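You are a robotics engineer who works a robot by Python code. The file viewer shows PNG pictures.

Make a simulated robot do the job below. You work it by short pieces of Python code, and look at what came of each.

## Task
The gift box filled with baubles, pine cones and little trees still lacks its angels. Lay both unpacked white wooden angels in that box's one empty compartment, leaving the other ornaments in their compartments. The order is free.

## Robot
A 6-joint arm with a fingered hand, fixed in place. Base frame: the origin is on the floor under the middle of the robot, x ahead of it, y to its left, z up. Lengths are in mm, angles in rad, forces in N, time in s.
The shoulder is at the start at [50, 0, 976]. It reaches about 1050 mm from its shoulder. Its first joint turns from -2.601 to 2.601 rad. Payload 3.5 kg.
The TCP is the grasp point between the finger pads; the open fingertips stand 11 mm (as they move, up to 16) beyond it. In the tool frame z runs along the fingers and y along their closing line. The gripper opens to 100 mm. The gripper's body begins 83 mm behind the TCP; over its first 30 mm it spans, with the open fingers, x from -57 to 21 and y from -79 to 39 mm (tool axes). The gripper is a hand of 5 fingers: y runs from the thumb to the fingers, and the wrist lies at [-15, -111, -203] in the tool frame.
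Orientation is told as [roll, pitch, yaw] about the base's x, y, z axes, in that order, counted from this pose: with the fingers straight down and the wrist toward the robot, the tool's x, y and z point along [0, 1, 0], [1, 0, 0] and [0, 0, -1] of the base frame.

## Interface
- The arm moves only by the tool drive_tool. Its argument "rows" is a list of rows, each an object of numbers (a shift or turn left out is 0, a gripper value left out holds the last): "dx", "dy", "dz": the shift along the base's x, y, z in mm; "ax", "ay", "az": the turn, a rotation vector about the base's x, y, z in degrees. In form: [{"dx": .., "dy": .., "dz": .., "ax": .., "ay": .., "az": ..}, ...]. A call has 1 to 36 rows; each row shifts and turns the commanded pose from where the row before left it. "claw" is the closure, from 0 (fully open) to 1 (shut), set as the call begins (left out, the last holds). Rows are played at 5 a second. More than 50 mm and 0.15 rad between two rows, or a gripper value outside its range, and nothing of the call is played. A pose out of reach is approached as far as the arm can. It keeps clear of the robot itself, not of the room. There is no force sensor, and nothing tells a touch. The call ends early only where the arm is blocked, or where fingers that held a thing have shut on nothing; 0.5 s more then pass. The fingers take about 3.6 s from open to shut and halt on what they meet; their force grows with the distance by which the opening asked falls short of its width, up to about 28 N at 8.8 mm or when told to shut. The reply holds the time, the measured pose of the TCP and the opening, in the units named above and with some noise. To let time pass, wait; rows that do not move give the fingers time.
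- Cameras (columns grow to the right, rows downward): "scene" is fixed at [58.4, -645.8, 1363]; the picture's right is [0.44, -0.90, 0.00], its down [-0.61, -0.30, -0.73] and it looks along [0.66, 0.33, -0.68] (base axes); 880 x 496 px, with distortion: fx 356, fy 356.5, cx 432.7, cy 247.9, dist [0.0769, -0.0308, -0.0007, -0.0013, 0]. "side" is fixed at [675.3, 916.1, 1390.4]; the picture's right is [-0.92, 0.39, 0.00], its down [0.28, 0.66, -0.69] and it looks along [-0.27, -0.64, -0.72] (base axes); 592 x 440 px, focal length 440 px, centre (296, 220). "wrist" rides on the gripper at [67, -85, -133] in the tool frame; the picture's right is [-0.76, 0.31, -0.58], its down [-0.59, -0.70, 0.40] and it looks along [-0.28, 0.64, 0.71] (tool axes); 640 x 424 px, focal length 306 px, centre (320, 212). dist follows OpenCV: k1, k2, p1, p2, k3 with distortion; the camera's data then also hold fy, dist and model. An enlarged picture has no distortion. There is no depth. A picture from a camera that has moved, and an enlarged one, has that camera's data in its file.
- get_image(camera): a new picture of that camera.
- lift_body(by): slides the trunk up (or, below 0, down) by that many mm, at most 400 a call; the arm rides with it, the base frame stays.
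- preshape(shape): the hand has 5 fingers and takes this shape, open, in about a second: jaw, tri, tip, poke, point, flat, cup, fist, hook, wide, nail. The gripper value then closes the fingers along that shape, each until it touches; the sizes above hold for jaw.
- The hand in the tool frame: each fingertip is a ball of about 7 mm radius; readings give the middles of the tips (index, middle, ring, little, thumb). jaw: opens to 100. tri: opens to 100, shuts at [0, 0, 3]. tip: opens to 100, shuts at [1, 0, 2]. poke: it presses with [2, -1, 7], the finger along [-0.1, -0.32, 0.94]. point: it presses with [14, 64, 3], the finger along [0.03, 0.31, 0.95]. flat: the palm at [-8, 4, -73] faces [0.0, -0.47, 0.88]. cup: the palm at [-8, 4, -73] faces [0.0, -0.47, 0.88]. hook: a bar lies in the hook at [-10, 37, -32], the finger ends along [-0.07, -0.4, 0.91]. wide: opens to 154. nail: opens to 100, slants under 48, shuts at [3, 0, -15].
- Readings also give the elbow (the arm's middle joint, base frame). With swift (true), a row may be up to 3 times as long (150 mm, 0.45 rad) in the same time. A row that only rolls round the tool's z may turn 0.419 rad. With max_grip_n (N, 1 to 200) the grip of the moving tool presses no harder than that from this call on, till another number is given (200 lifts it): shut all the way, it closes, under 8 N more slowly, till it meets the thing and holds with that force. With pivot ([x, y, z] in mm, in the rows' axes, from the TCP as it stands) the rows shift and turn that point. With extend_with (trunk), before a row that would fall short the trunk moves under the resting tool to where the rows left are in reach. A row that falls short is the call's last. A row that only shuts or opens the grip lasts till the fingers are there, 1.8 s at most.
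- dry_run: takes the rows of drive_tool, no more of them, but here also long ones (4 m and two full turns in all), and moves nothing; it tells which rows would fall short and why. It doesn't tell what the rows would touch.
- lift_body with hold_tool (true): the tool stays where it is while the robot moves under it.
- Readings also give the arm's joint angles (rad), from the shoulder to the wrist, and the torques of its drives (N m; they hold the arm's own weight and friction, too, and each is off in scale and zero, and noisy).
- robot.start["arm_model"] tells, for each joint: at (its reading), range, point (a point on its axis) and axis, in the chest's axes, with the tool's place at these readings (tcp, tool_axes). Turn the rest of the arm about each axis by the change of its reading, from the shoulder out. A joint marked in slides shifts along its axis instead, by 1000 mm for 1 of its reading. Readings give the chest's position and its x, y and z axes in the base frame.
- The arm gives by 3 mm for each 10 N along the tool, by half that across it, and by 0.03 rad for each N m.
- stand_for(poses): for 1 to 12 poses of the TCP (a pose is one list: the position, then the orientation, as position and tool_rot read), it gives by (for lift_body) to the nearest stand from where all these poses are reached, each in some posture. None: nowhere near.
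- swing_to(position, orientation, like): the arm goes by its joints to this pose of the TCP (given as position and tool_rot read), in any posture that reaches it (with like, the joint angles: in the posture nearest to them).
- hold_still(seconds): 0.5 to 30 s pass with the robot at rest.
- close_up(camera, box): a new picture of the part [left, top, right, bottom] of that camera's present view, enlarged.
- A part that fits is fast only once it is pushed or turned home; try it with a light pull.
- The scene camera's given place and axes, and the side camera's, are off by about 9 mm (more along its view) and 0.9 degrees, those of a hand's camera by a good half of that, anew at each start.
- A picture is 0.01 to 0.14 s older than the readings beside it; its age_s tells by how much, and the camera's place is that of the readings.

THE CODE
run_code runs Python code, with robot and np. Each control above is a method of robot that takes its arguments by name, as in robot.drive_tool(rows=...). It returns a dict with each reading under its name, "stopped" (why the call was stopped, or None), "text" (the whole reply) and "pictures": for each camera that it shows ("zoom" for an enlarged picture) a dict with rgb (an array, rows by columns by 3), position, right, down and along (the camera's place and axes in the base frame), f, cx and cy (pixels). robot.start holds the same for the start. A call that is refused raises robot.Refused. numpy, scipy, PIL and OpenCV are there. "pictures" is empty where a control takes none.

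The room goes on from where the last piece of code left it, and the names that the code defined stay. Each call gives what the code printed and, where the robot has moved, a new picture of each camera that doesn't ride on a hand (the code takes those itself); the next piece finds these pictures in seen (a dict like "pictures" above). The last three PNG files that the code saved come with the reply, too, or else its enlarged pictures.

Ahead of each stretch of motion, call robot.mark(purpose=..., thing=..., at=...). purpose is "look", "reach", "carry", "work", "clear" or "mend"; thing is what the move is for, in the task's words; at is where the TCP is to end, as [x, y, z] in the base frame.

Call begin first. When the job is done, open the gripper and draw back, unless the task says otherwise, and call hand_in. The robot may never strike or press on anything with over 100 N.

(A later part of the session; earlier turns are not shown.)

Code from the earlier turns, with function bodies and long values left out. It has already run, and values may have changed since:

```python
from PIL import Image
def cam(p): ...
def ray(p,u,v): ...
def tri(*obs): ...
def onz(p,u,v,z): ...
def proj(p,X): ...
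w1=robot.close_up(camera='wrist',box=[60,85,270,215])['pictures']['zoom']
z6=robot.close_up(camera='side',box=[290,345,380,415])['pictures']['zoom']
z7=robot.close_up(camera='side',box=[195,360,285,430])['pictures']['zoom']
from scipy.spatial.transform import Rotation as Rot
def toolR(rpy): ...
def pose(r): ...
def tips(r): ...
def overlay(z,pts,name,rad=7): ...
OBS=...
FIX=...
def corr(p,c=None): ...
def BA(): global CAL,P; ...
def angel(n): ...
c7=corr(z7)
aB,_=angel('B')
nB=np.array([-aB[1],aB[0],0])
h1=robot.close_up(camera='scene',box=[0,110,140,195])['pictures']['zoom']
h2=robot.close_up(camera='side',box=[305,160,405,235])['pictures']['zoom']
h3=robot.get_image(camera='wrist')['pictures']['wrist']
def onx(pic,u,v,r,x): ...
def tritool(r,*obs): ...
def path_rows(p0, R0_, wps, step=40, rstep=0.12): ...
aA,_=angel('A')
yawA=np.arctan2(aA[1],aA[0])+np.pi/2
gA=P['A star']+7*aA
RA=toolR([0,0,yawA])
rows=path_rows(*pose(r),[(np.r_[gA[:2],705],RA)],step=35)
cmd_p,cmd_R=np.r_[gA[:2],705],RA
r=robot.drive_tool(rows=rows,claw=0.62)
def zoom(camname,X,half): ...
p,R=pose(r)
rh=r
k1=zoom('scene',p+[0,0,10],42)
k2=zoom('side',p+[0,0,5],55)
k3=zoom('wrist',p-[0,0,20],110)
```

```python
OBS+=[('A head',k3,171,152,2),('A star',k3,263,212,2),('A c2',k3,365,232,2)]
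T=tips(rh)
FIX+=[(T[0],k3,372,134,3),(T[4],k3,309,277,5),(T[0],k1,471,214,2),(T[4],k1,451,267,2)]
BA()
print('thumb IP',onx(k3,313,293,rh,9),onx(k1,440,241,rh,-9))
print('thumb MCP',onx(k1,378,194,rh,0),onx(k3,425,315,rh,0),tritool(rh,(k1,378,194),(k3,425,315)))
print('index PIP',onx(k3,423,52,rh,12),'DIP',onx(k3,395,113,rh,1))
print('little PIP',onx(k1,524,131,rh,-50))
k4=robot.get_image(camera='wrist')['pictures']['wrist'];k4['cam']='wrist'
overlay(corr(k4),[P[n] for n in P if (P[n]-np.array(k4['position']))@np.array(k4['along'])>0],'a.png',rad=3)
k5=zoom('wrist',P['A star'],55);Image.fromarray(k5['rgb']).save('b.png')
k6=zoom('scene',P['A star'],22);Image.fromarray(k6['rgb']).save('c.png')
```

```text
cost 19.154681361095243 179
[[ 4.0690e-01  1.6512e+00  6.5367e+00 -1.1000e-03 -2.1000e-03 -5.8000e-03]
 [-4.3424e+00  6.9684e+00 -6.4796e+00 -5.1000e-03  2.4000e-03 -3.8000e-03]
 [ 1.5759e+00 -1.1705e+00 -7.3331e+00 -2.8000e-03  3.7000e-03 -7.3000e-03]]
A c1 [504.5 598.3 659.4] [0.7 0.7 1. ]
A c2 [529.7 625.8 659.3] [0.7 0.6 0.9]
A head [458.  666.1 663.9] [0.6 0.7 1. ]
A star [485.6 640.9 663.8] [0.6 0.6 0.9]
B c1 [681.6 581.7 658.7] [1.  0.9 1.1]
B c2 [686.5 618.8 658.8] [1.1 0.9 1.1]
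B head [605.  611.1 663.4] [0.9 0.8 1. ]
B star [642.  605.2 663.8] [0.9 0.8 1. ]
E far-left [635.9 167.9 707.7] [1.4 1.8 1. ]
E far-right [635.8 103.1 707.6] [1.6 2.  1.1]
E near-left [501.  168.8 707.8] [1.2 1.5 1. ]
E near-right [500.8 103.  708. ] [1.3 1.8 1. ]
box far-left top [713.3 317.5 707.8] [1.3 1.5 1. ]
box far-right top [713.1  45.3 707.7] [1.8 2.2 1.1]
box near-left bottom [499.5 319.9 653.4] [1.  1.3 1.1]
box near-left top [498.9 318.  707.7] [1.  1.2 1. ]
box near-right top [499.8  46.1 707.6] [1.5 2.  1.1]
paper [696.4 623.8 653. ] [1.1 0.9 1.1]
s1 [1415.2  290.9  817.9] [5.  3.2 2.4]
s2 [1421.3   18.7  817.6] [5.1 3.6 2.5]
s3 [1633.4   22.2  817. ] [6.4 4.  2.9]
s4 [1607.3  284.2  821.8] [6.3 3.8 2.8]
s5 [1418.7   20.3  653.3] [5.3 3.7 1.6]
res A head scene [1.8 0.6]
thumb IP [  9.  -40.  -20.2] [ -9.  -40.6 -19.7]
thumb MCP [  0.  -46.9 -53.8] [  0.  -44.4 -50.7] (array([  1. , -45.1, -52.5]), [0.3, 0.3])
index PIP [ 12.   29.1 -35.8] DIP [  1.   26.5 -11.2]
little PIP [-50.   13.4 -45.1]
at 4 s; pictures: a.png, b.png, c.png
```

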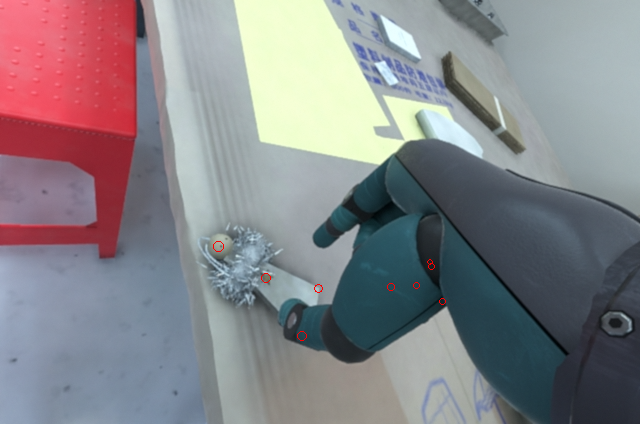

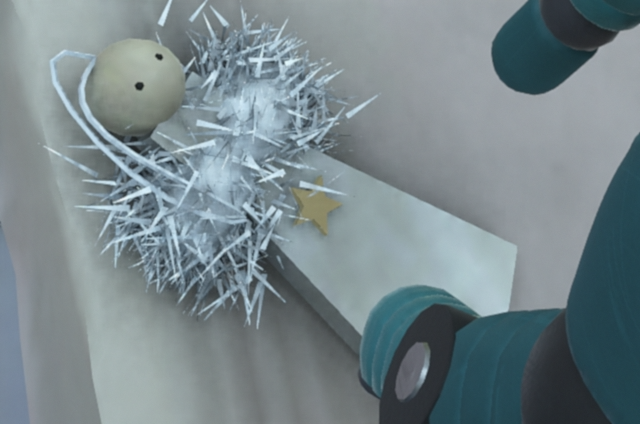

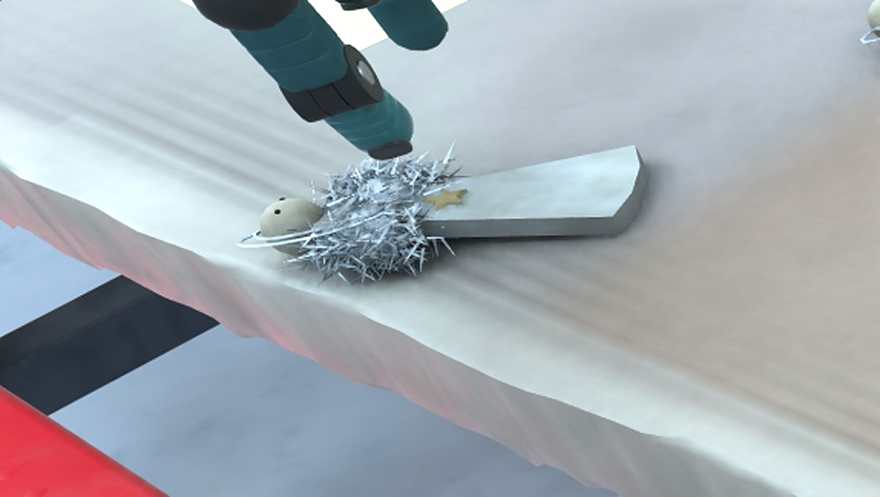

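```python
OBS+=[('A head',k5,137,87,2.5),('A head',k6,291,226,2),('A star',k5,316,207,2.5),('A c2',k5,517,245,2.5),('A c2',k6,636,146,2),('A c1',k6,615,216,2),('A star',k6,446,199,2)]
import io,contextlib
with contextlib.redirect_stdout(io.StringIO()): BA()
for n in ('A head','A star','A c1','A c2','B head'): print(n,P[n].round(1))
for z,rad in ((k5,49),(k6,31),(z6,30),(z7,30)):
    c=corr(z);d=P['A head' if z is not z7 else 'B head']-c['position'];print('head r',rad*(d@c['along'])/c['f'])
aA,_=angel('A');nA=np.array([-aA[1],aA[0],0])
for nm,o in {'wingL':[(k5,252,112),(z6,352,250),(w1,150,255)],'wingR':[(k5,215,175),(z6,368,195),(w1,158,295)]}.items():
    X,e=tri(*[(corr(a),u,v) for a,u,v in o]);d=X-P['A head'];print(nm,round(d@aA,1),round(d@nA,1),X[2],e)
print('thick',[(z,proj(corr(k6),np.r_[P['A c1'][:2],z]).round(1)) for z in (659.4,653,652,651,650)])
for i in range(3):
    g=robot.get_image(camera='wrist');print(g.get('position'),g['pictures']['wrist']['position'],g.get('t'))
```

```text
A head [458.3 666.4 664. ]
A star [486.  641.2 663.5]
A c1 [504.9 598.5 659.1]
A c2 [530.1 626.2 658.9]
B head [605.5 611.3 663.4]
head r 8.047896258688295
head r 8.751196701104703
head r 7.986546579866442
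head r 7.9367774882734485
wingL 19.4 7.7 665.3 [0.4, 0.0, 0.3]
wingR 19.0 -7.6 666.6 [1.2, 0.3, 1.0]
thick [(659.4, array([613.8, 214.7])), (653, array([625.5, 232.9])), (652, array([627.4, 235.8])), (651, array([629.2, 238.6])), (650, array([631. , 241.5]))]
None [386.3 616.5 840.9] None
None [386.3 616.5 840.9] None
None [386.3 616.5 840.9] None
at 4 s; pictures: none, as the robot has not moved
```

```python
def gripR(a,tilt):
    n=np.array([-a[1],a[0],0.]);return Rot.from_rotvec(n*np.radians(tilt)).as_matrix()@toolR([0,0,np.arctan2(n[1],n[0])])
MID=np.array([0.3,-0.3,3.1])
cmd_p=(np.array([491.4,634.9,705.1])+np.array(rh['position']))/2
def go(wps,step=40,rstep=0.12,extra=0,**kw):
    global cmd_p,cmd_R,r
    rows=path_rows(cmd_p,cmd_R,wps,step,rstep)+[{'dx':0}]*extra
    r=robot.drive_tool(rows=rows,**kw);cmd_p,cmd_R=np.array(wps[-1][0],float),wps[-1][1]
    p,R=pose(r)
    print(len(rows),'rows; stopped',r['stopped'],'t',r['t'],'pos',p,'err',(p-cmd_p).round(1),np.degrees(Rot.from_matrix(R@cmd_R.T).as_rotvec()).round(2),'w',r['gripper_width'],'tips',r['fingertips'][0],r['fingertips'][4],'q',r['joint angles'],'tq',r['joint torques'])
    return r
RgA=gripR(aA,-15);hA=np.r_[P['A head'][:2],663.6]+0.7*aA;pA=hA-RgA@MID
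robot.mark(purpose='reach',thing='first white wooden angel',at=pA.round(1).tolist())
go([(pA+[0,0,20],RgA),(pA,RgA)],step=11,rstep=0.08,claw=0.69)
def look(X,extra=(),hs=(22,37,60)):
    zs=[zoom('scene',X,hs[0]),zoom('side',X,hs[1]),zoom('wrist',X,hs[2])]
    for z,n in zip(zs,'abc'): overlay(corr(z),list(tips(r)[[0,4]])+list(extra),n+'.png')
    return zs
print(tips(r)[[0,4]],tips(r)[[0,4]].mean(0)-P['A head'])
m=look(P['A head'],[P['A head']]);rm=r
```

```text
9 rows; stopped None t 6.2 pos [458.8 664.4 667.8] err [ 0.2 -2.1  1.1] [ 0.35  0.21 -0.08] w 30.4 tips [-0.5, 23.3, 3.4] [-0.2, -23.2, 3.6] q [-1.101, 1.414, 0.0, 0.208, -0.483, -0.874, 0.398] tq [-0.21, 21.11, 0.74, -3.33, -0.41, 0.59, 0.07]
[[475.51875415 680.69311317 664.6826738 ]
 [443.96046466 646.54163925 664.32046811]] [ 1.4474611  -2.74738811  0.54985523]
at 6 s; pictures: scene, side, a.png, b.png, c.png
```

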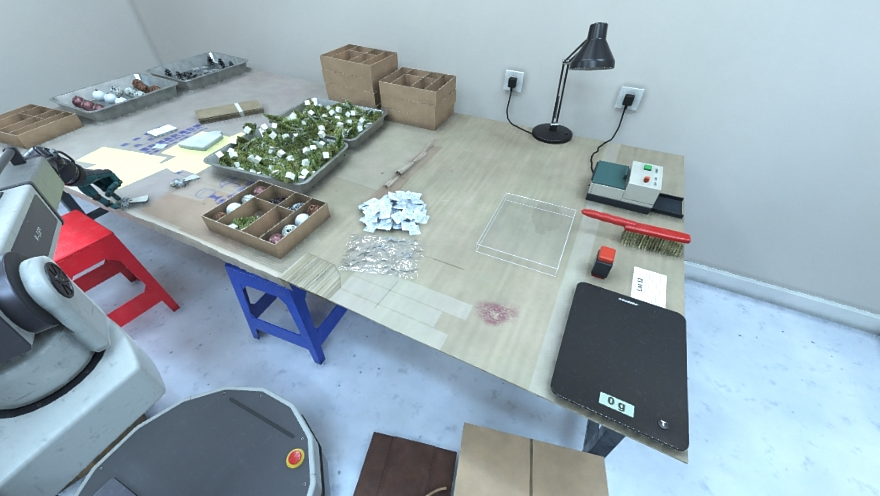

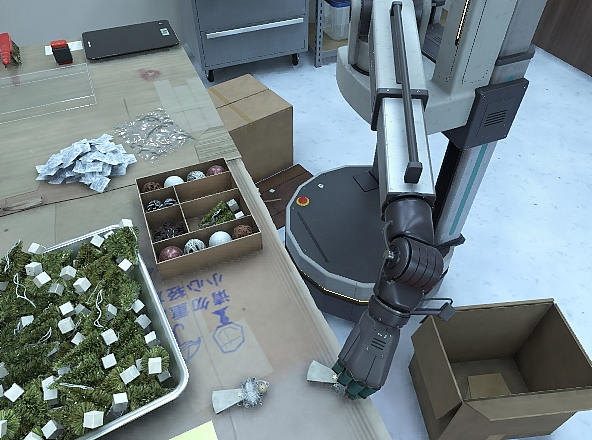

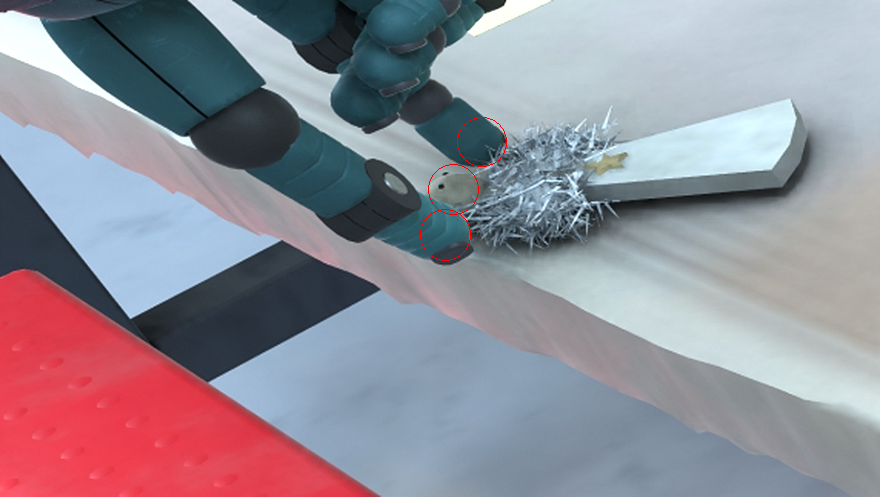

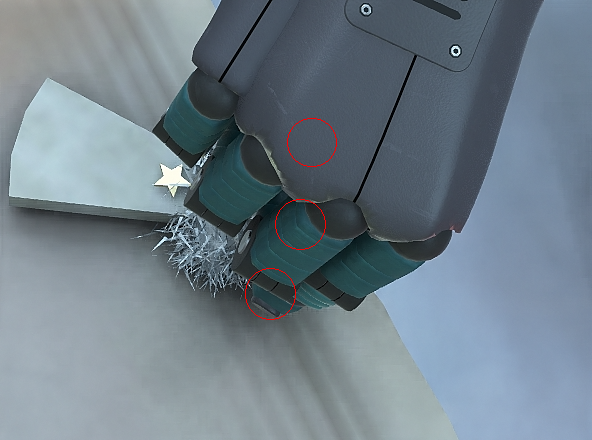

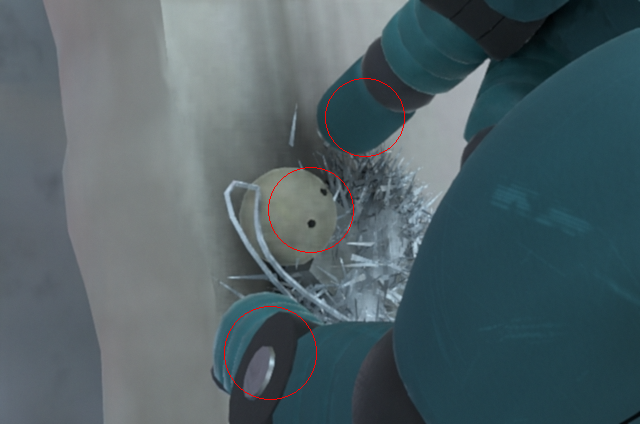

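```python
def nudge(d,n=1,**kw):
    global cmd_p,r
    d=np.array(d,float);r=robot.drive_tool(rows=[dict(dx=d[0]/n,dy=d[1]/n,dz=d[2]/n)]*n,**kw);cmd_p=cmd_p+d
    p,R=pose(r);print('stopped',r['stopped'],'t',r['t'],'pos',p,'err',(p-cmd_p).round(1),'w',r['gripper_width'],'tips',r['fingertips'][0],r['fingertips'][4],'tq',r['joint torques'])
nudge(-3.6*aA+0.7*nA+[0,0,-1.2])
d=tips(r)[[0,4]].mean(0)-P['A head'];print(d@aA,d@nA,d[2])
m=look(P['A head'],[P['A head']]);rm=r
```

```text
stopped None t 6.6 pos [457.2 666.4 664.9] err [ 0.8 -3.  -0.6] w 30.4 tips [-0.5, 23.3, 3.4] [-0.2, -23.2, 3.6] tq [-0.29, 21.56, 0.62, -3.96, -0.43, 0.59, 0.07]
0.3909271252071059 -0.6550061747862972 -2.350144770312113
at 7 s; pictures: scene, side, a.png, b.png, c.png
```

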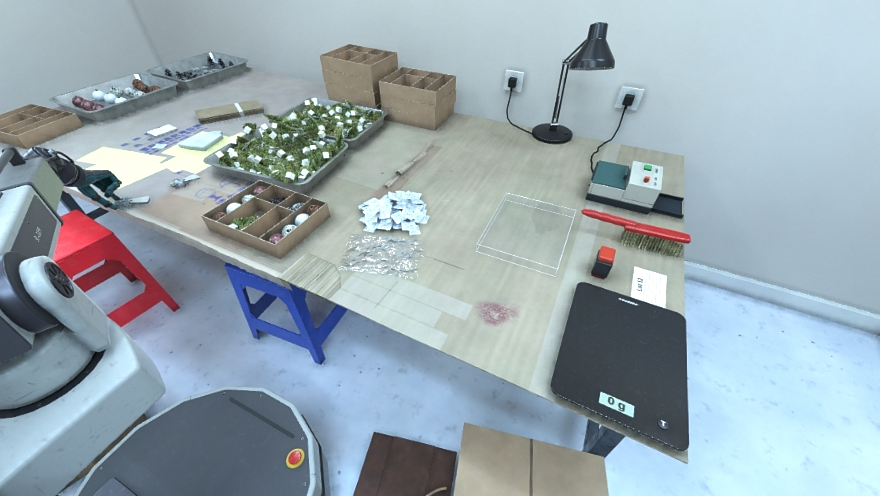

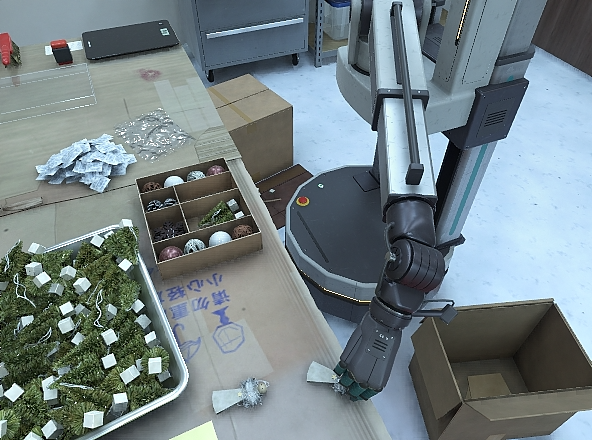

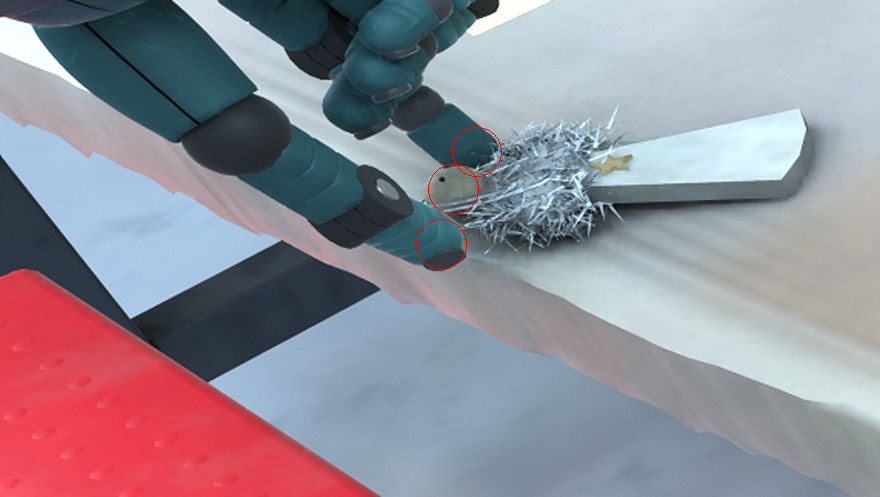

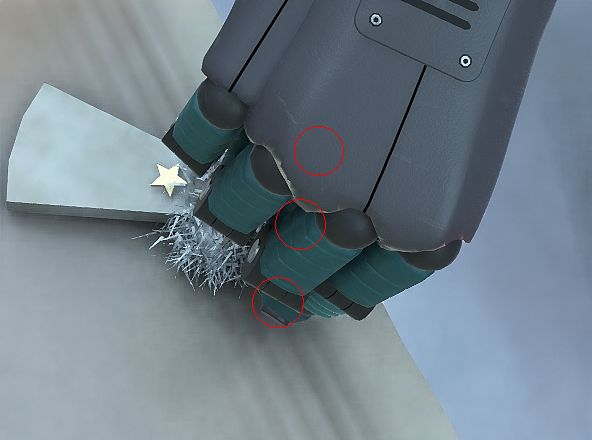

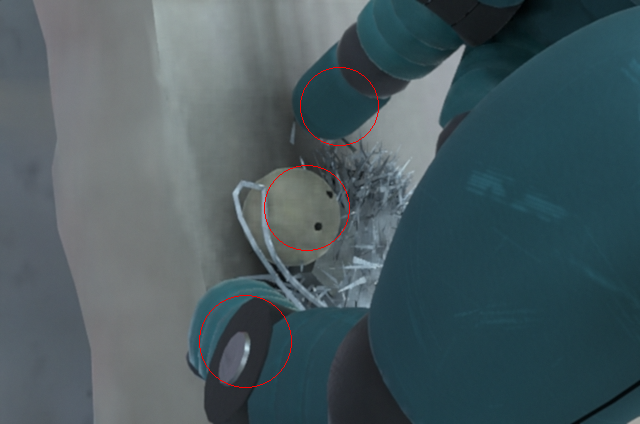

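```python
nudge([0,0,0],claw=1.0,max_grip_n=6)
print(r['text'])
m=look(P['A head'],[P['A head']]);rm=r
```

```text
stopped None t 12.1 pos [457.3 666.2 665. ] err [ 0.9 -3.2 -0.5] w 9.5 tips [1.4, 11.4, 1.9] [0.3, -10.2, 3.4] tq [-0.35, 21.84, 0.68, -3.56, -0.41, 0.56, 0.07]
t: 12.1
position: [457.3, 666.2, 665.0]
tool_rot: [-0.255, -0.002, 0.83]
gripper_width: 9.5
shape: tip
fingertips: [[1.4, 11.4, 1.9], [-8.7, -11.3, -32.7], [-22.7, -17.2, -40.8], [-33.2, -15.9, -48.9], [0.3, -10.2, 3.4]]
joint angles: [-1.105, 1.412, 0.0, 0.209, -0.487, -0.874, 0.403]
joint torques: [-0.35, 21.84, 0.68, -3.56, -0.41, 0.56, 0.07]
elbow: [312.0, 522.9, 884.0]
joints allow a turn about the tool's z of: [1.396, -1.745]
trunk travel left (down, up): [-471.0, 239.0]
chest position: [-1.3, 1.6, 975.4]
chest axes: [[1.0, 0.0, 0.0011], [0.0, 1.0, -0.0021], [-0.0011, 0.0021, 1.0]]
at 12 s; pictures: scene, side, a.png, b.png, c.png
```

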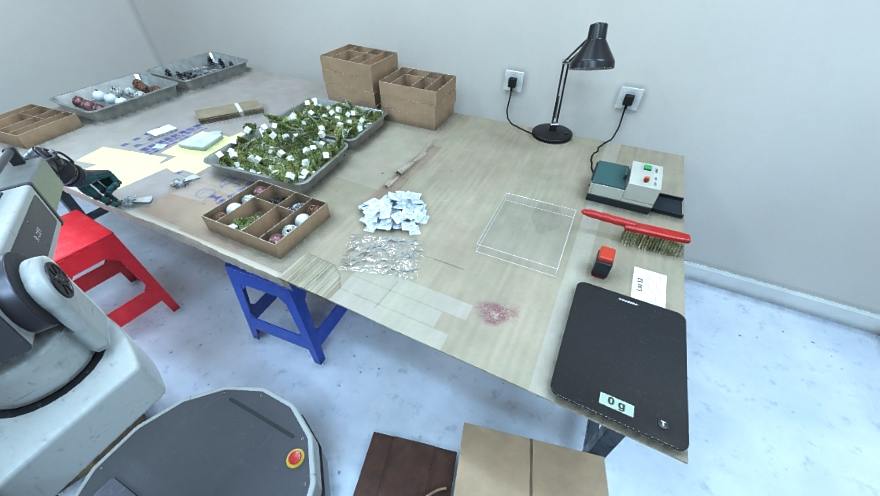

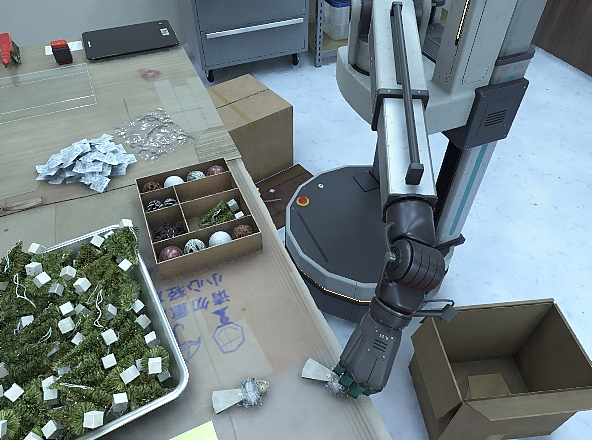

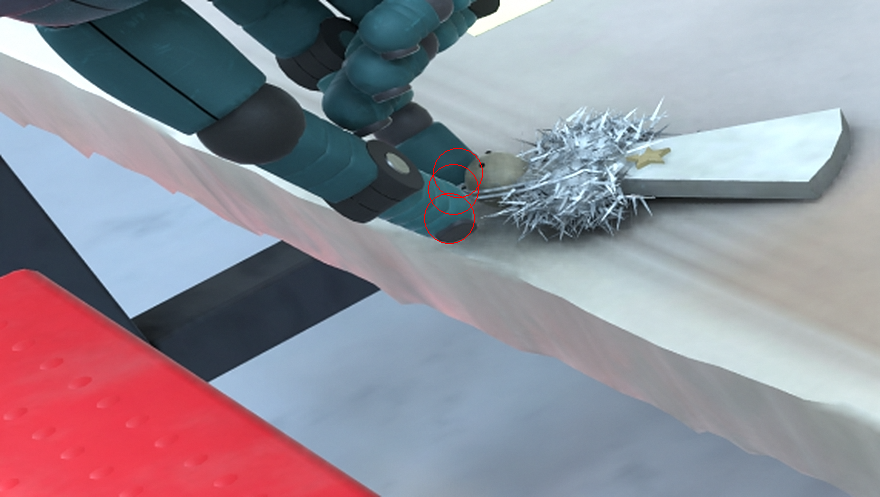

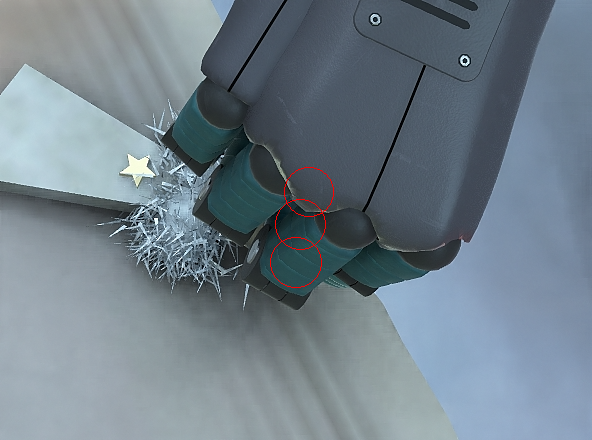

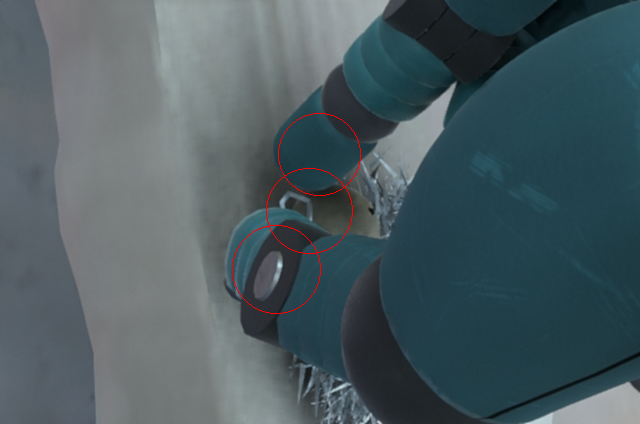

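```python
n1=zoom('scene',P['A star']+8*aA,22);n2=zoom('side',P['A star']+15*aA,37)
Image.fromarray(n1['rgb']).save('a.png');Image.fromarray(n2['rgb']).save('b.png')
from scipy.optimize import minimize
def chain(pts,n=6):
    pts=np.array(pts,float);return np.vstack([np.linspace(a,b,n) for a,b in zip(pts[:-1],pts[1:])])
def hand(h):  # h = half distance of the tip centres
    k=h-26.7
    return np.vstack([chain([(0,-h,3.5,7.8),(0,-40+.8*k,-19,9.5),(0,-45+.25*k,-52,12)],9),chain([(0,h,3.3,7),(.5,26.5+.75*k,-11.5,7),(4,29+.5*k,-36,9),(8,29,-74,10)]),
      chain([(-8.7,-11.3,-32.7,7.5),(-9,2,-28,7.5),(-11,22,-33,9.5),(-11,29,-74,10)]),chain([(-22.7,-17,-41,7.5),(-25,-4,-32,7.5),(-28,18,-35,9.5)]),chain([(-33,-16,-49,7),(-38,-4,-43,7),(-45,13,-45,9)])])
# angel in its own frame (a,n,up) about the grip point, 6 mm below the star
ANG=np.array([(-43.5,0,0,8),(-24.3,9,1,13),(-24.3,-9,1,13),(33,15.5,0,4.5),(33,-15.5,0,4.5),(36,4,0,4),(36,-4,0,4)],float)
RIM,FLOOR,HW=707.7,654.5,31.8
def clear(S):
    dy=HW-np.abs(S[:,1]);dz=S[:,2]-RIM
    return np.where(dz>0,np.hypot(np.maximum(dy,0),dz),dy)-S[:,3]
ex=np.array([1.,0,0])
def config(x,tp,h=21):
    Rw=Rot.from_rotvec(np.radians(x[2:5])).as_matrix();Rt=Rw@gripR(ex,0);c=np.array([0,x[0],x[1]])
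    H=hand(h);H=np.c_[(H[:,:3]-[0,0,3.4])@Rt.T+c,H[:,3]]
    Ra=Rw@Rot.from_rotvec([0,np.radians(5.8-tp),0]).as_matrix()
    return H,np.c_[ANG[:,:3]@Ra.T+c,ANG[:,3]],Ra
for tp in (-35,-15,0,15,30):
  for wgt in (0,.5):
    best=None
    for y0 in (-20,20):
        def con(x):
            H,A,_=config(x,tp);return np.r_[clear(H)-1.5,clear(A)-1.5,A[:,2]-A[:,3]-FLOOR]
        f=lambda x:x[1]+wgt*(lambda A:(A[:,2]-A[:,3]).min())(config(x,tp)[1])+1e-3*x[3]**2
        s=minimize(f,[0,710,0,0,y0],constraints={'type':'ineq','fun':con},bounds=[(-20,20),(660,730),(-20,20),(-25,25),(-60,60)],method='SLSQP')
        H,A,Ra=config(s.x,tp);print(tp,wgt,s.x.round(1),'gap',((A[:,2]-A[:,3]).min()-FLOOR).round(1),'angel tilt',np.degrees(np.arcsin(Ra[2,0])).round(0),round(con(s.x).min(),2))
```

```text
-35 0 [ 1.000e-01  6.889e+02 -1.100e+00  1.980e+01 -6.000e+01] gap 0.0 angel tilt -55.0 0.0
-35 0 [-2.000e-01  6.854e+02 -9.600e+00 -2.000e-01  5.390e+01] gap 1.1 angel tilt -44.0 0.0
-35 0.5 [ 1.000e-01  6.889e+02 -1.100e+00  1.980e+01 -6.000e+01] gap -0.0 angel tilt -55.0 -0.0
-35 0.5 [  8.4 693.5  16.1  19.8 -60. ] gap 2.2 angel tilt -65.0 -0.0
-15 0 [  1.4 700.4 -10.   23.7 -21.4] gap 16.1 angel tilt -41.0 -0.0
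-15 0 [-4.000e-01  6.929e+02 -1.550e+01  1.090e+01  3.890e+01] gap 11.9 angel tilt -35.0 -0.0
-15 0.5 [  1.5 700.4  -9.8  25.  -22. ] gap 15.5 angel tilt -42.0 0.0
-15 0.5 [-4.000e-01  6.929e+02 -1.550e+01  1.090e+01  3.890e+01] gap 11.9 angel tilt -35.0 -0.0
0 0 [-7.000e-01  7.012e+02 -1.500e+01  5.400e+00 -1.720e+01] gap 33.1 angel tilt -9.0 -0.0
0 0 [-4.000e-01  6.989e+02 -1.520e+01  4.700e+00  2.560e+01] gap 28.5 angel tilt -13.0 -0.0
0 0.5 [ -4.2 697.8 -20.  -25.  -39.3] gap 17.7 angel tilt 24.0 -0.0
0 0.5 [-4.000e-01  7.003e+02 -1.440e+01 -2.500e+01  2.030e+01] gap 24.2 angel tilt 16.0 0.0
15 0 [ -6.7 691.1 -20.  -25.  -51. ] gap 1.1 angel tilt 39.0 -0.0
15 0 [ 17.3 713.2  20.   25.  -60. ] gap 41.2 angel tilt -21.0 0.0
15 0.5 [ -6.7 691.1 -20.  -25.  -51. ] gap 1.1 angel tilt 39.0 -0.0
15 0.5 [  0.8 700.  -11.6 -25.   21.5] gap 15.3 angel tilt 31.0 0.0
30 0 [ -2.8 689.3 -20.   -6.9 -55.6] gap 0.0 angel tilt 38.0 0.0
30 0 [ 12.7 690.5  15.1 -10.8  60. ] gap 0.0 angel tilt 40.0 -0.0
30 0.5 [ -2.8 689.3 -20.   -6.9 -55.6] gap 0.0 angel tilt 38.0 0.0
30 0.5 [ -2.8 689.3 -20.   -6.9 -55.6] gap 0.0 angel tilt 38.0 0.0
at 14 s; pictures: a.png, b.png
```

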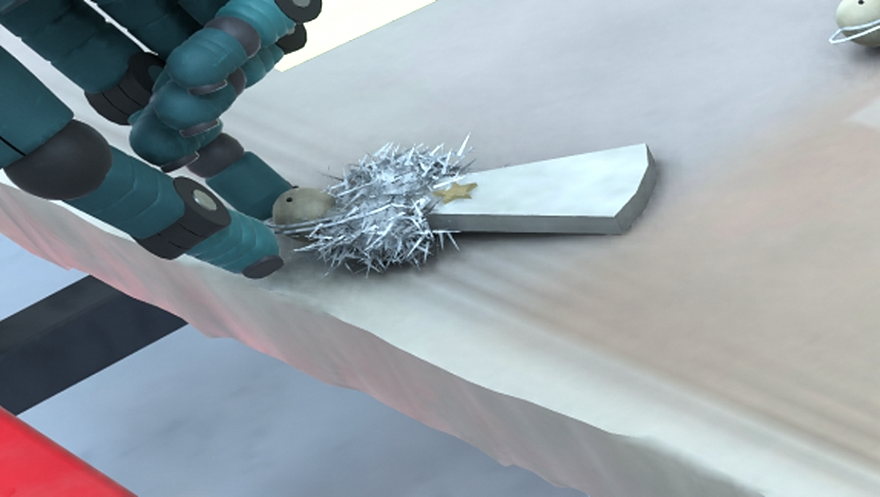

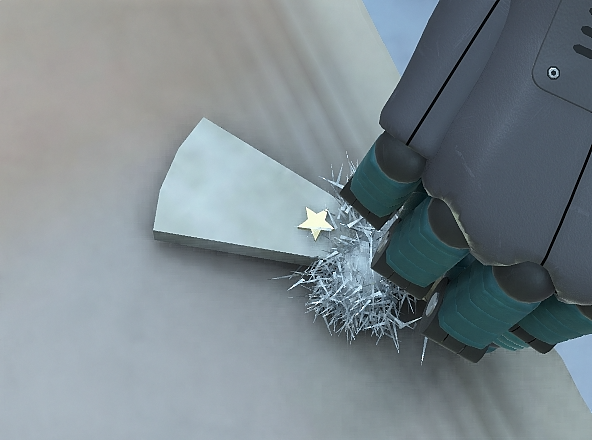

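```python
A2={}
for k,(a,b) in {'star':((456,191),(315,223)),'c1':((616,216),(204,117)),'c2':((645,144),(153,230))}.items():
    X,e=tri((corr(n1),*a),(corr(n2),*b));A2[k]=X;print(k,X,e,(X-P['A '+k]).round(1))
a2=(A2['c1']+A2['c2'])/2-A2['star'];a2[2]=0;print(np.linalg.norm(a2));a2/=np.linalg.norm(a2);print(np.degrees(np.arctan2(a2[1],a2[0])))
hd=onz(corr(n1),303,214,663.8);print(hd,A2['star']-37.5*a2,[np.linalg.norm(t-hd).round(1) for t in tips(r)[[0,4]]],tips(r)[[0,4]].round(1))
n3=zoom('wrist',P['A head'],45);Image.fromarray(n3['rgb']).save('a.png')
```

```text
star [493.6 634.  663.6] [0.1, 0.1] [ 7.6 -7.2  0.1]
c1 [508.8 590.1 659.1] [0.2, 0.2] [ 3.9 -8.4 -0. ]
c2 [536.1 616.  659. ] [0.3, 0.3] [  6.  -10.2   0.1]
42.31105056601649
-47.01123266263135
[466.9 661.3 663.8] [468.03043873 661.43077717 663.6       ] [np.float64(14.2), np.float64(16.5)] [[464.4 675.2 662.8]
 [450.8 658.3 661.6]]
at 16 s; pictures: a.png
```

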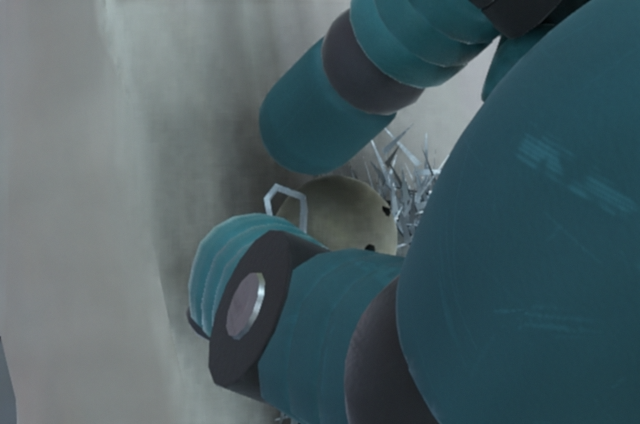

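```python
cmd_p=cmd_p+[0.6,-2.3,0]
MID=np.array([-0.2,0,3.4])
nA2=np.array([-a2[1],a2[0],0]);RgA=gripR(a2,-12)
gA=np.r_[(A2['star']+7*a2)[:2],660.3];pA=gA-RgA@MID
robot.mark(purpose='mend',thing='first white wooden angel',at=pA.round(1).tolist())
wps=[(cmd_p+[0,0,17]-1.5*aA,cmd_R),((cmd_p+pA)/2+[0,0,30],gripR((aA+a2)/np.linalg.norm(aA+a2),-13.5)),(pA+[0,0,18]+1*a2,RgA),(pA,RgA)]
rows=path_rows(cmd_p+[0,0,1],cmd_R,wps,11,0.1);rows=[{'dz':1.0}]+rows
r=robot.drive_tool(rows=rows,claw=0.61);cmd_p,cmd_R=pA.copy(),RgA
print(r['text']);d=tips(r)[[0,4]].mean(0)-A2['star'];print(d@a2,d@nA2,tips(r)[[0,4]].round(1))
m=look(gA,[A2['star']]);rm=r
```

```text
t: 19.1
position: [498.1, 631.0, 664.6]
tool_rot: [-0.206, 0.001, 0.75]
gripper_width: 31.2
shape: tip
fingertips: [[-0.4, 25.5, 4.6], [-8.7, -11.3, -32.7], [-22.7, -17.2, -40.8], [-33.2, -15.9, -48.9], [-0.2, -27.1, 3.5]]
joint angles: [-1.023, 1.412, 0.0, 0.201, -0.433, -0.859, 0.396]
joint torques: [-0.39, 21.28, 0.74, -3.24, -0.37, 0.62, 0.08]
elbow: [347.5, 490.2, 883.0]
joints allow a turn about the tool's z of: [1.571, -1.745]
trunk travel left (down, up): [-471.0, 239.0]
chest position: [-1.2, 1.5, 975.4]
chest axes: [[1.0, 0.0, 0.001], [0.0, 1.0, -0.002], [-0.001, 0.002, 1.0]]
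6.384640759225109 0.4418941812237127 [[517.7 647.4 660.2]
 [478.9 611.9 661.2]]
at 19 s; pictures: scene, side, a.png, b.png, c.png
```

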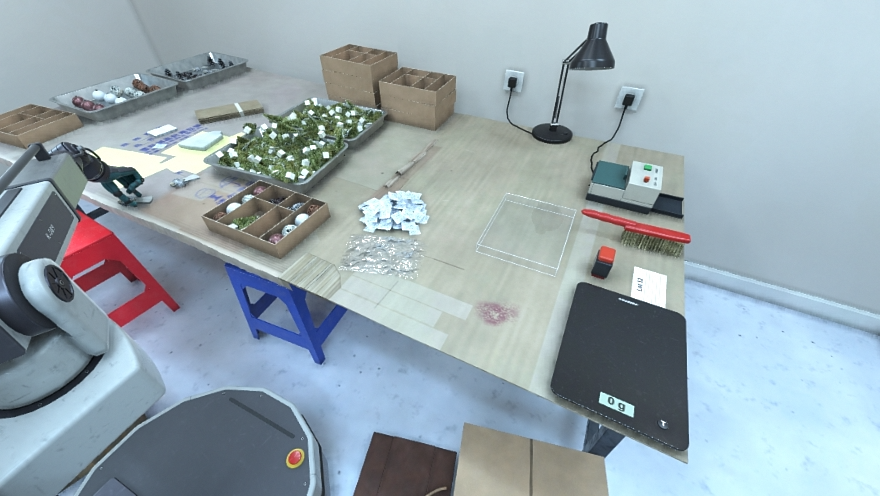

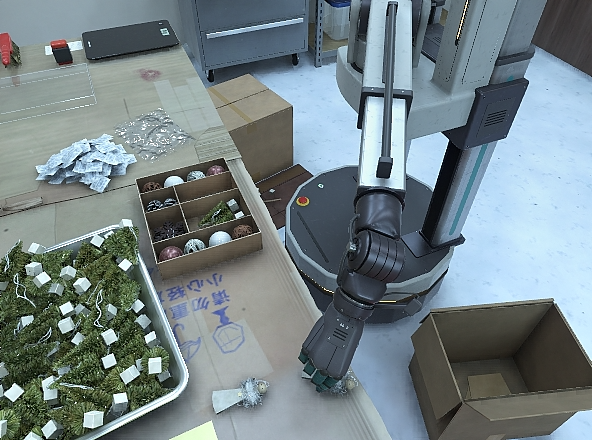

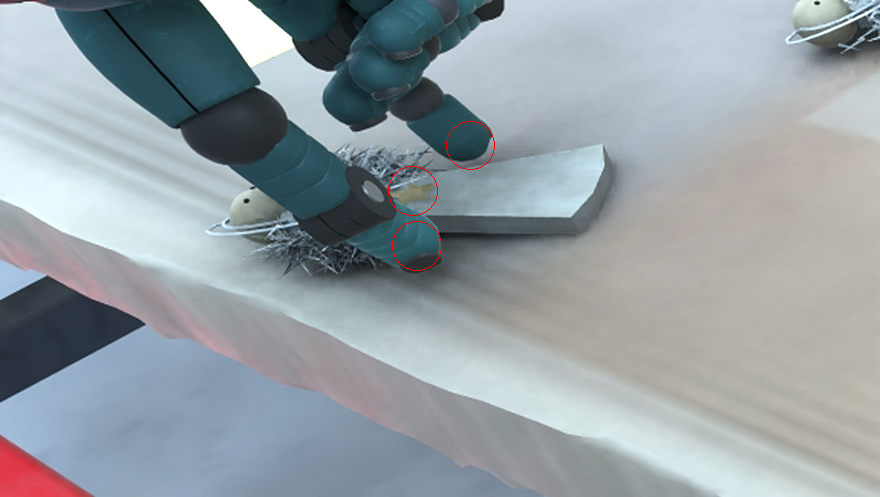

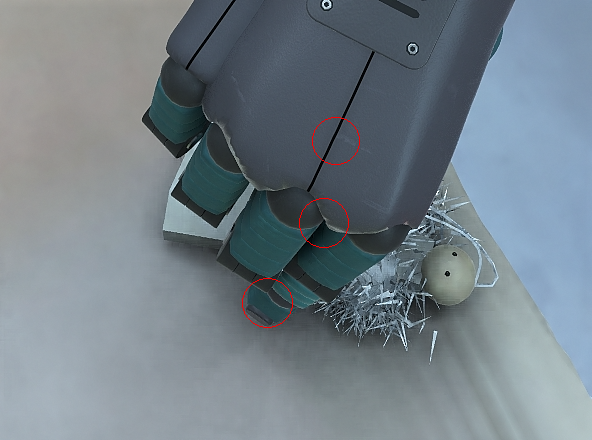

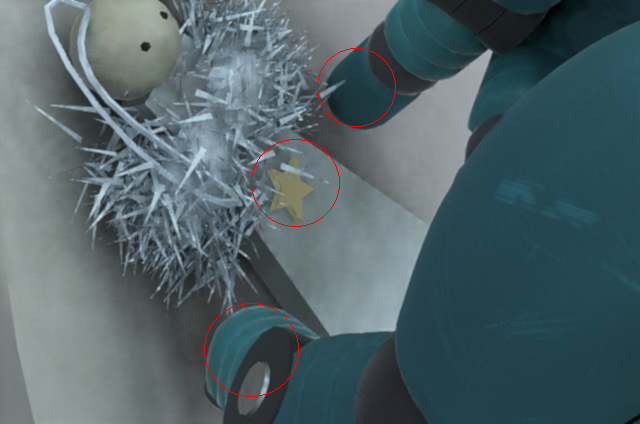

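```python
robot.mark(purpose='reach',thing='first white wooden angel',at=(cmd_p-[0,0,1.4]).round(1).tolist())
r=robot.drive_tool(rows=[{'dz':-1.4},{'dz':0}],claw=1.0,max_grip_n=10);cmd_p=cmd_p-[0,0,1.4]
print(r['text']);d=tips(r)[[0,4]].mean(0)-A2['star'];print(d@a2,d@nA2,tips(r)[[0,4]].round(1))
m=look(gA,[A2['star']]);rm=r
```

```text
t: 20.1
position: [496.5, 630.3, 663.3]
tool_rot: [-0.206, 0.001, 0.75]
gripper_width: 19.1
shape: tip
fingertips: [[1.7, 15.2, 3.6], [-8.7, -11.3, -32.7], [-22.7, -17.2, -40.8], [-33.2, -15.9, -48.9], [-1.3, -19.9, 3.1]]
joint angles: [-1.023, 1.408, 0.0, 0.201, -0.433, -0.857, 0.396]
joint torques: [-0.13, 20.94, 0.88, -2.66, -0.3, 0.54, 0.04]
elbow: [344.8, 486.5, 882.6]
joints allow a turn about the tool's z of: [1.571, -1.745]
trunk travel left (down, up): [-471.0, 239.0]
chest position: [-1.3, 1.4, 975.4]
chest axes: [[1.0, 0.0, 0.0012], [0.0, 1.0, -0.0019], [-0.0012, 0.0019, 1.0]]
5.172645364687949 -2.755013396201351 [[507.  641.3 659.4]
 [483.2 615.3 660.6]]
at 20 s; pictures: scene, side, a.png, b.png, c.png
```

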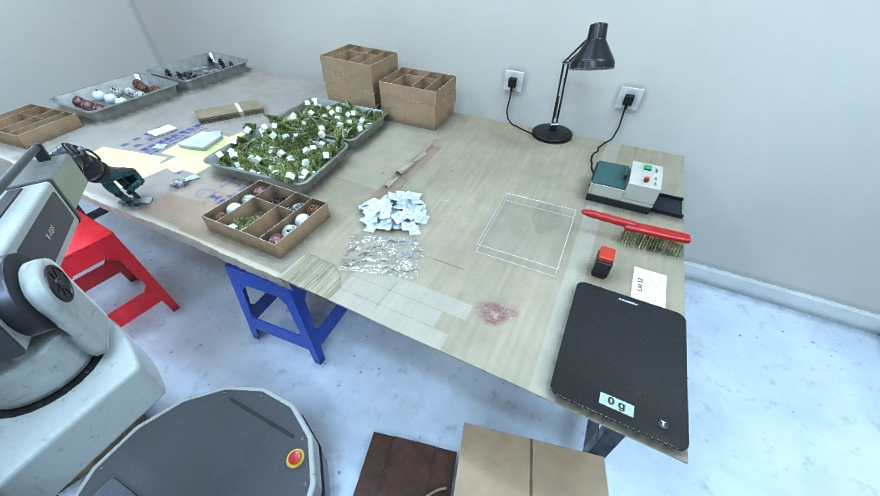

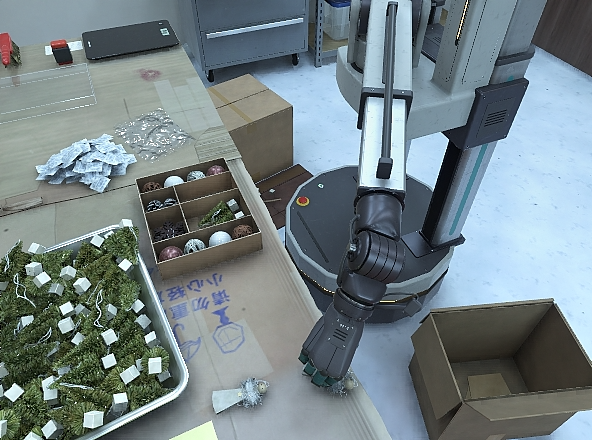

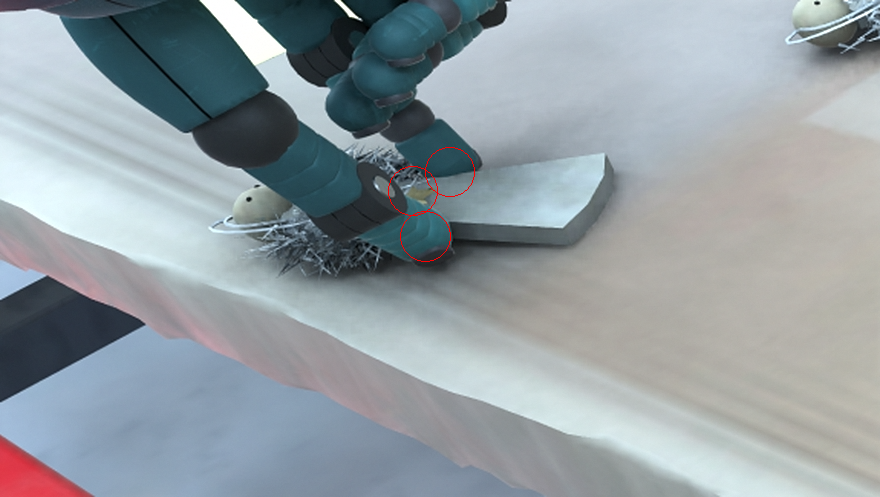

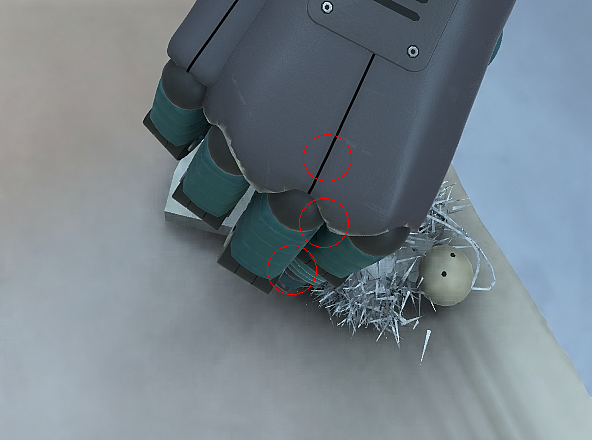

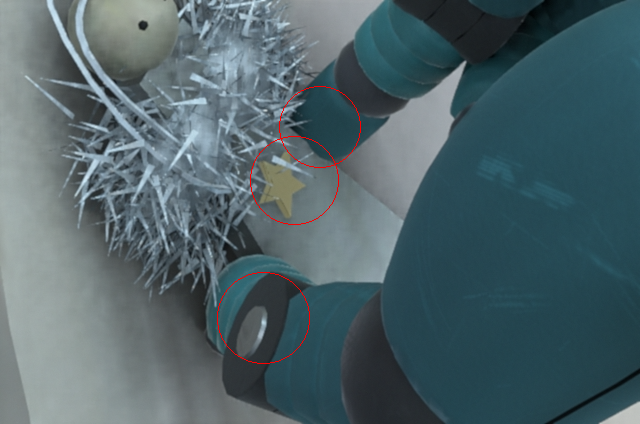

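```python
robot.mark(purpose='carry',thing='first white wooden angel',at=[560,137,703])
go([(cmd_p+[0,0,22],cmd_R),(cmd_p+[8,-18,55],cmd_R)],step=12)
p,R=pose(r);m=look(p,hs=(26,45,100));rm=r
```

```text
8 rows; stopped stopped in row 6: the held thing left the tool; the commanded pose is now the measured one t 21.6 pos [500.3 621.5 706.2] err [ -5.5  10.  -11. ] [0.27 0.25 0.04] w 13.5 tips [0.9, 13.4, 3.0] [-0.9, -9.1, 3.7] q [-1.012, 1.47, 0.0, 0.188, -0.407, -0.908, 0.354] tq [-0.16, 21.34, 0.85, -1.56, -0.34, 0.54, 0.04]
at 22 s; pictures: scene, side, a.png, b.png, c.png
```

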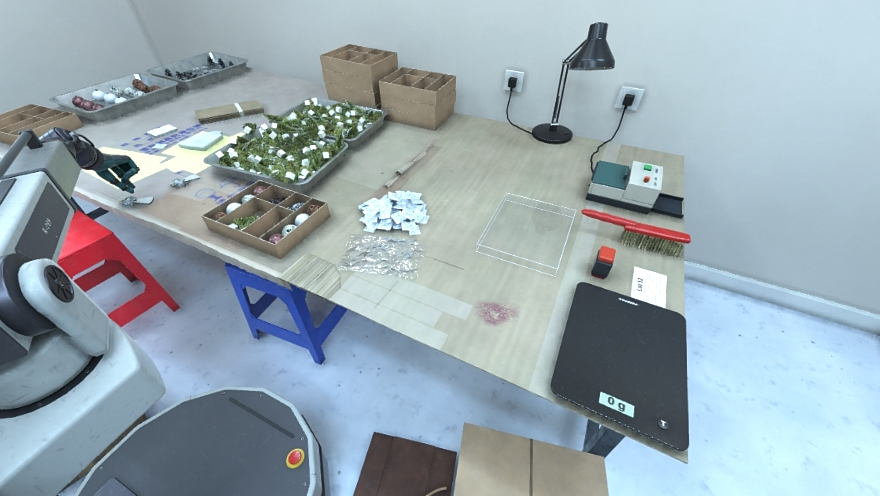

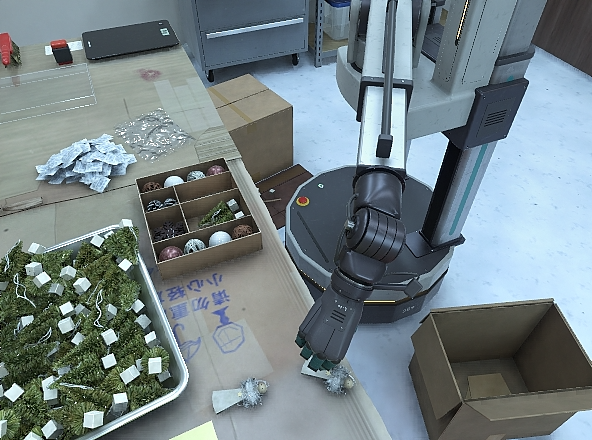

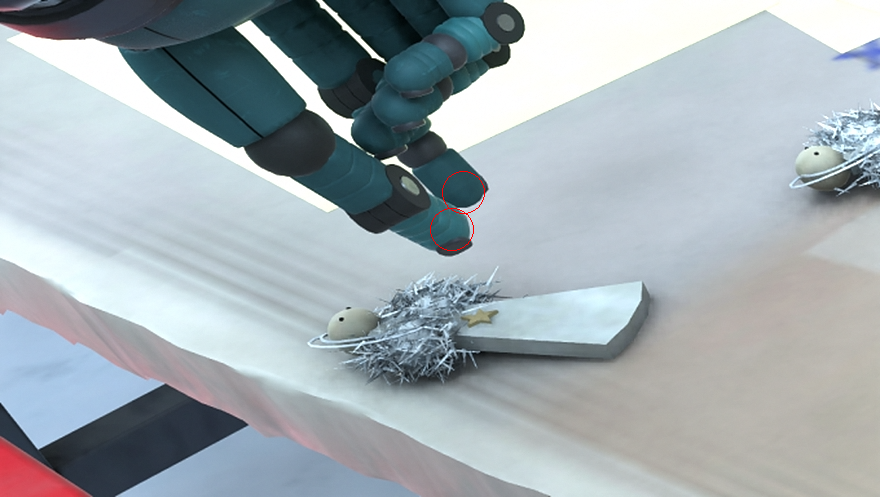

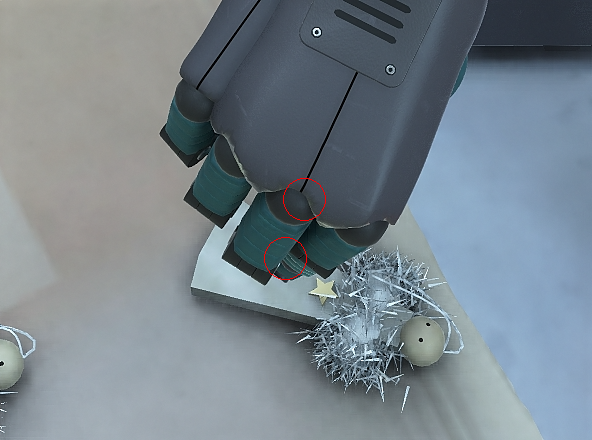

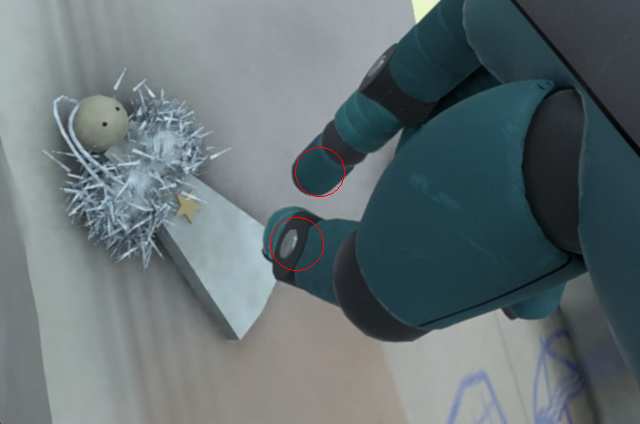

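```python
A3={}
for k,o in {'star':[(481,317),(323,290),(187,207)],'c1':[(606,344),None,(240,338)],'c2':[(642,281),(191,286),None],'head':[(353,328),(424,341),(101,123)]}.items():
    X,e=tri(*[(corr(z),*uv) for z,uv in zip(m,o) if uv]);A3[k]=X;print(k,X,e)
A3['c1']=onz(corr(m[0]),606,344,659.05);A3['star']=tri((corr(m[0]),481,317),(corr(m[1]),323,290))[0]
a3=(A3['c1']+A3['c2'])/2-A3['star'];a3[2]=0;print(A3,np.linalg.norm(a3));a3/=np.linalg.norm(a3);print(np.degrees(np.arctan2(a3[1],a3[0])))
n3_=np.array([-a3[1],a3[0],0])
gA=A3['star']+5*a3
robot.mark(purpose='mend',thing='first white wooden angel',at=[float(gA[0]),float(gA[1]),650])
r=robot.preshape(shape='nail');print(r['position'],r['fingertips'])
cmd_p,cmd_R=pose(rm)
go([(np.r_[gA[:2],690],gripR(a3,0))],step=4,rstep=0.03,claw=0.66)
print(r['text']);print(tips(r).round(1))
p,R=pose(r);m=look(p,hs=(30,45,100));rm=r
```

```text
star [492.8 630.2 663.1] [0.5, 0.4, 0.8]
c1 [504.9 586.6 658.4] [0.5, 0.5]
c2 [534.  609.  659.2] [0.0, 0.0]
head [469.1 659.7 664.3] [0.5, 0.5, 0.7]
{'star': array([493.1, 630. , 663.5]), 'c1': array([505. , 585.9, 659. ]), 'c2': array([534. , 609. , 659.2]), 'head': array([469.1, 659.7, 664.3])} 41.910171796355066
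-50.95587702099437
[500.3, 621.7, 705.8] [[0.7, 53.4, 0.1], [-9.1, -10.4, -30.9], [-22.7, -17.6, -40.8], [-33.2, -15.9, -48.9], [0.3, -53.6, 4.0]]
10 rows; stopped None t 25.0 pos [496.8 626.8 688.8] err [ 0.6  0.7 -1.2] [-0.22 -0.18 -0.31] w 33.4 tips [2.1, 24.0, -14.0] [2.2, -23.8, -15.0] q [-0.974, 1.445, 0.0, 0.183, -0.244, -0.834, 0.403] tq [-0.13, 20.77, 0.68, -3.37, -0.22, 0.73, 0.05]
t: 25.0
position: [496.8, 626.8, 688.8]
tool_rot: [-0.005, 0.0, 0.676]
gripper_width: 33.4
shape: nail
fingertips: [[2.1, 24.0, -14.0], [-9.2, -11.3, -32.1], [-22.7, -17.6, -40.8], [-32.8, -14.4, -48.8], [2.2, -23.8, -15.0]]
joint angles: [-0.974, 1.445, 0.0, 0.183, -0.244, -0.834, 0.403]
joint torques: [-0.13, 20.77, 0.68, -3.37, -0.22, 0.73, 0.05]
elbow: [365.7, 461.8, 905.1]
joints allow a turn about the tool's z of: [1.745, -1.92]
trunk travel left (down, up): [-471.0, 239.0]
chest position: [-1.2, 1.5, 975.4]
chest axes: [[1.0, 0.0, 0.001], [0.0, 1.0, -0.0019], [-0.001, 0.0019, 1.0]]
[[514.2 643.5 702.8]
 [493.6 612.7 720.9]
 [497.1 598.2 729.7]
 [505.9 592.4 737.8]
 [476.8 613.7 703.8]]
at 25 s; pictures: scene, side, a.png, b.png, c.png
```

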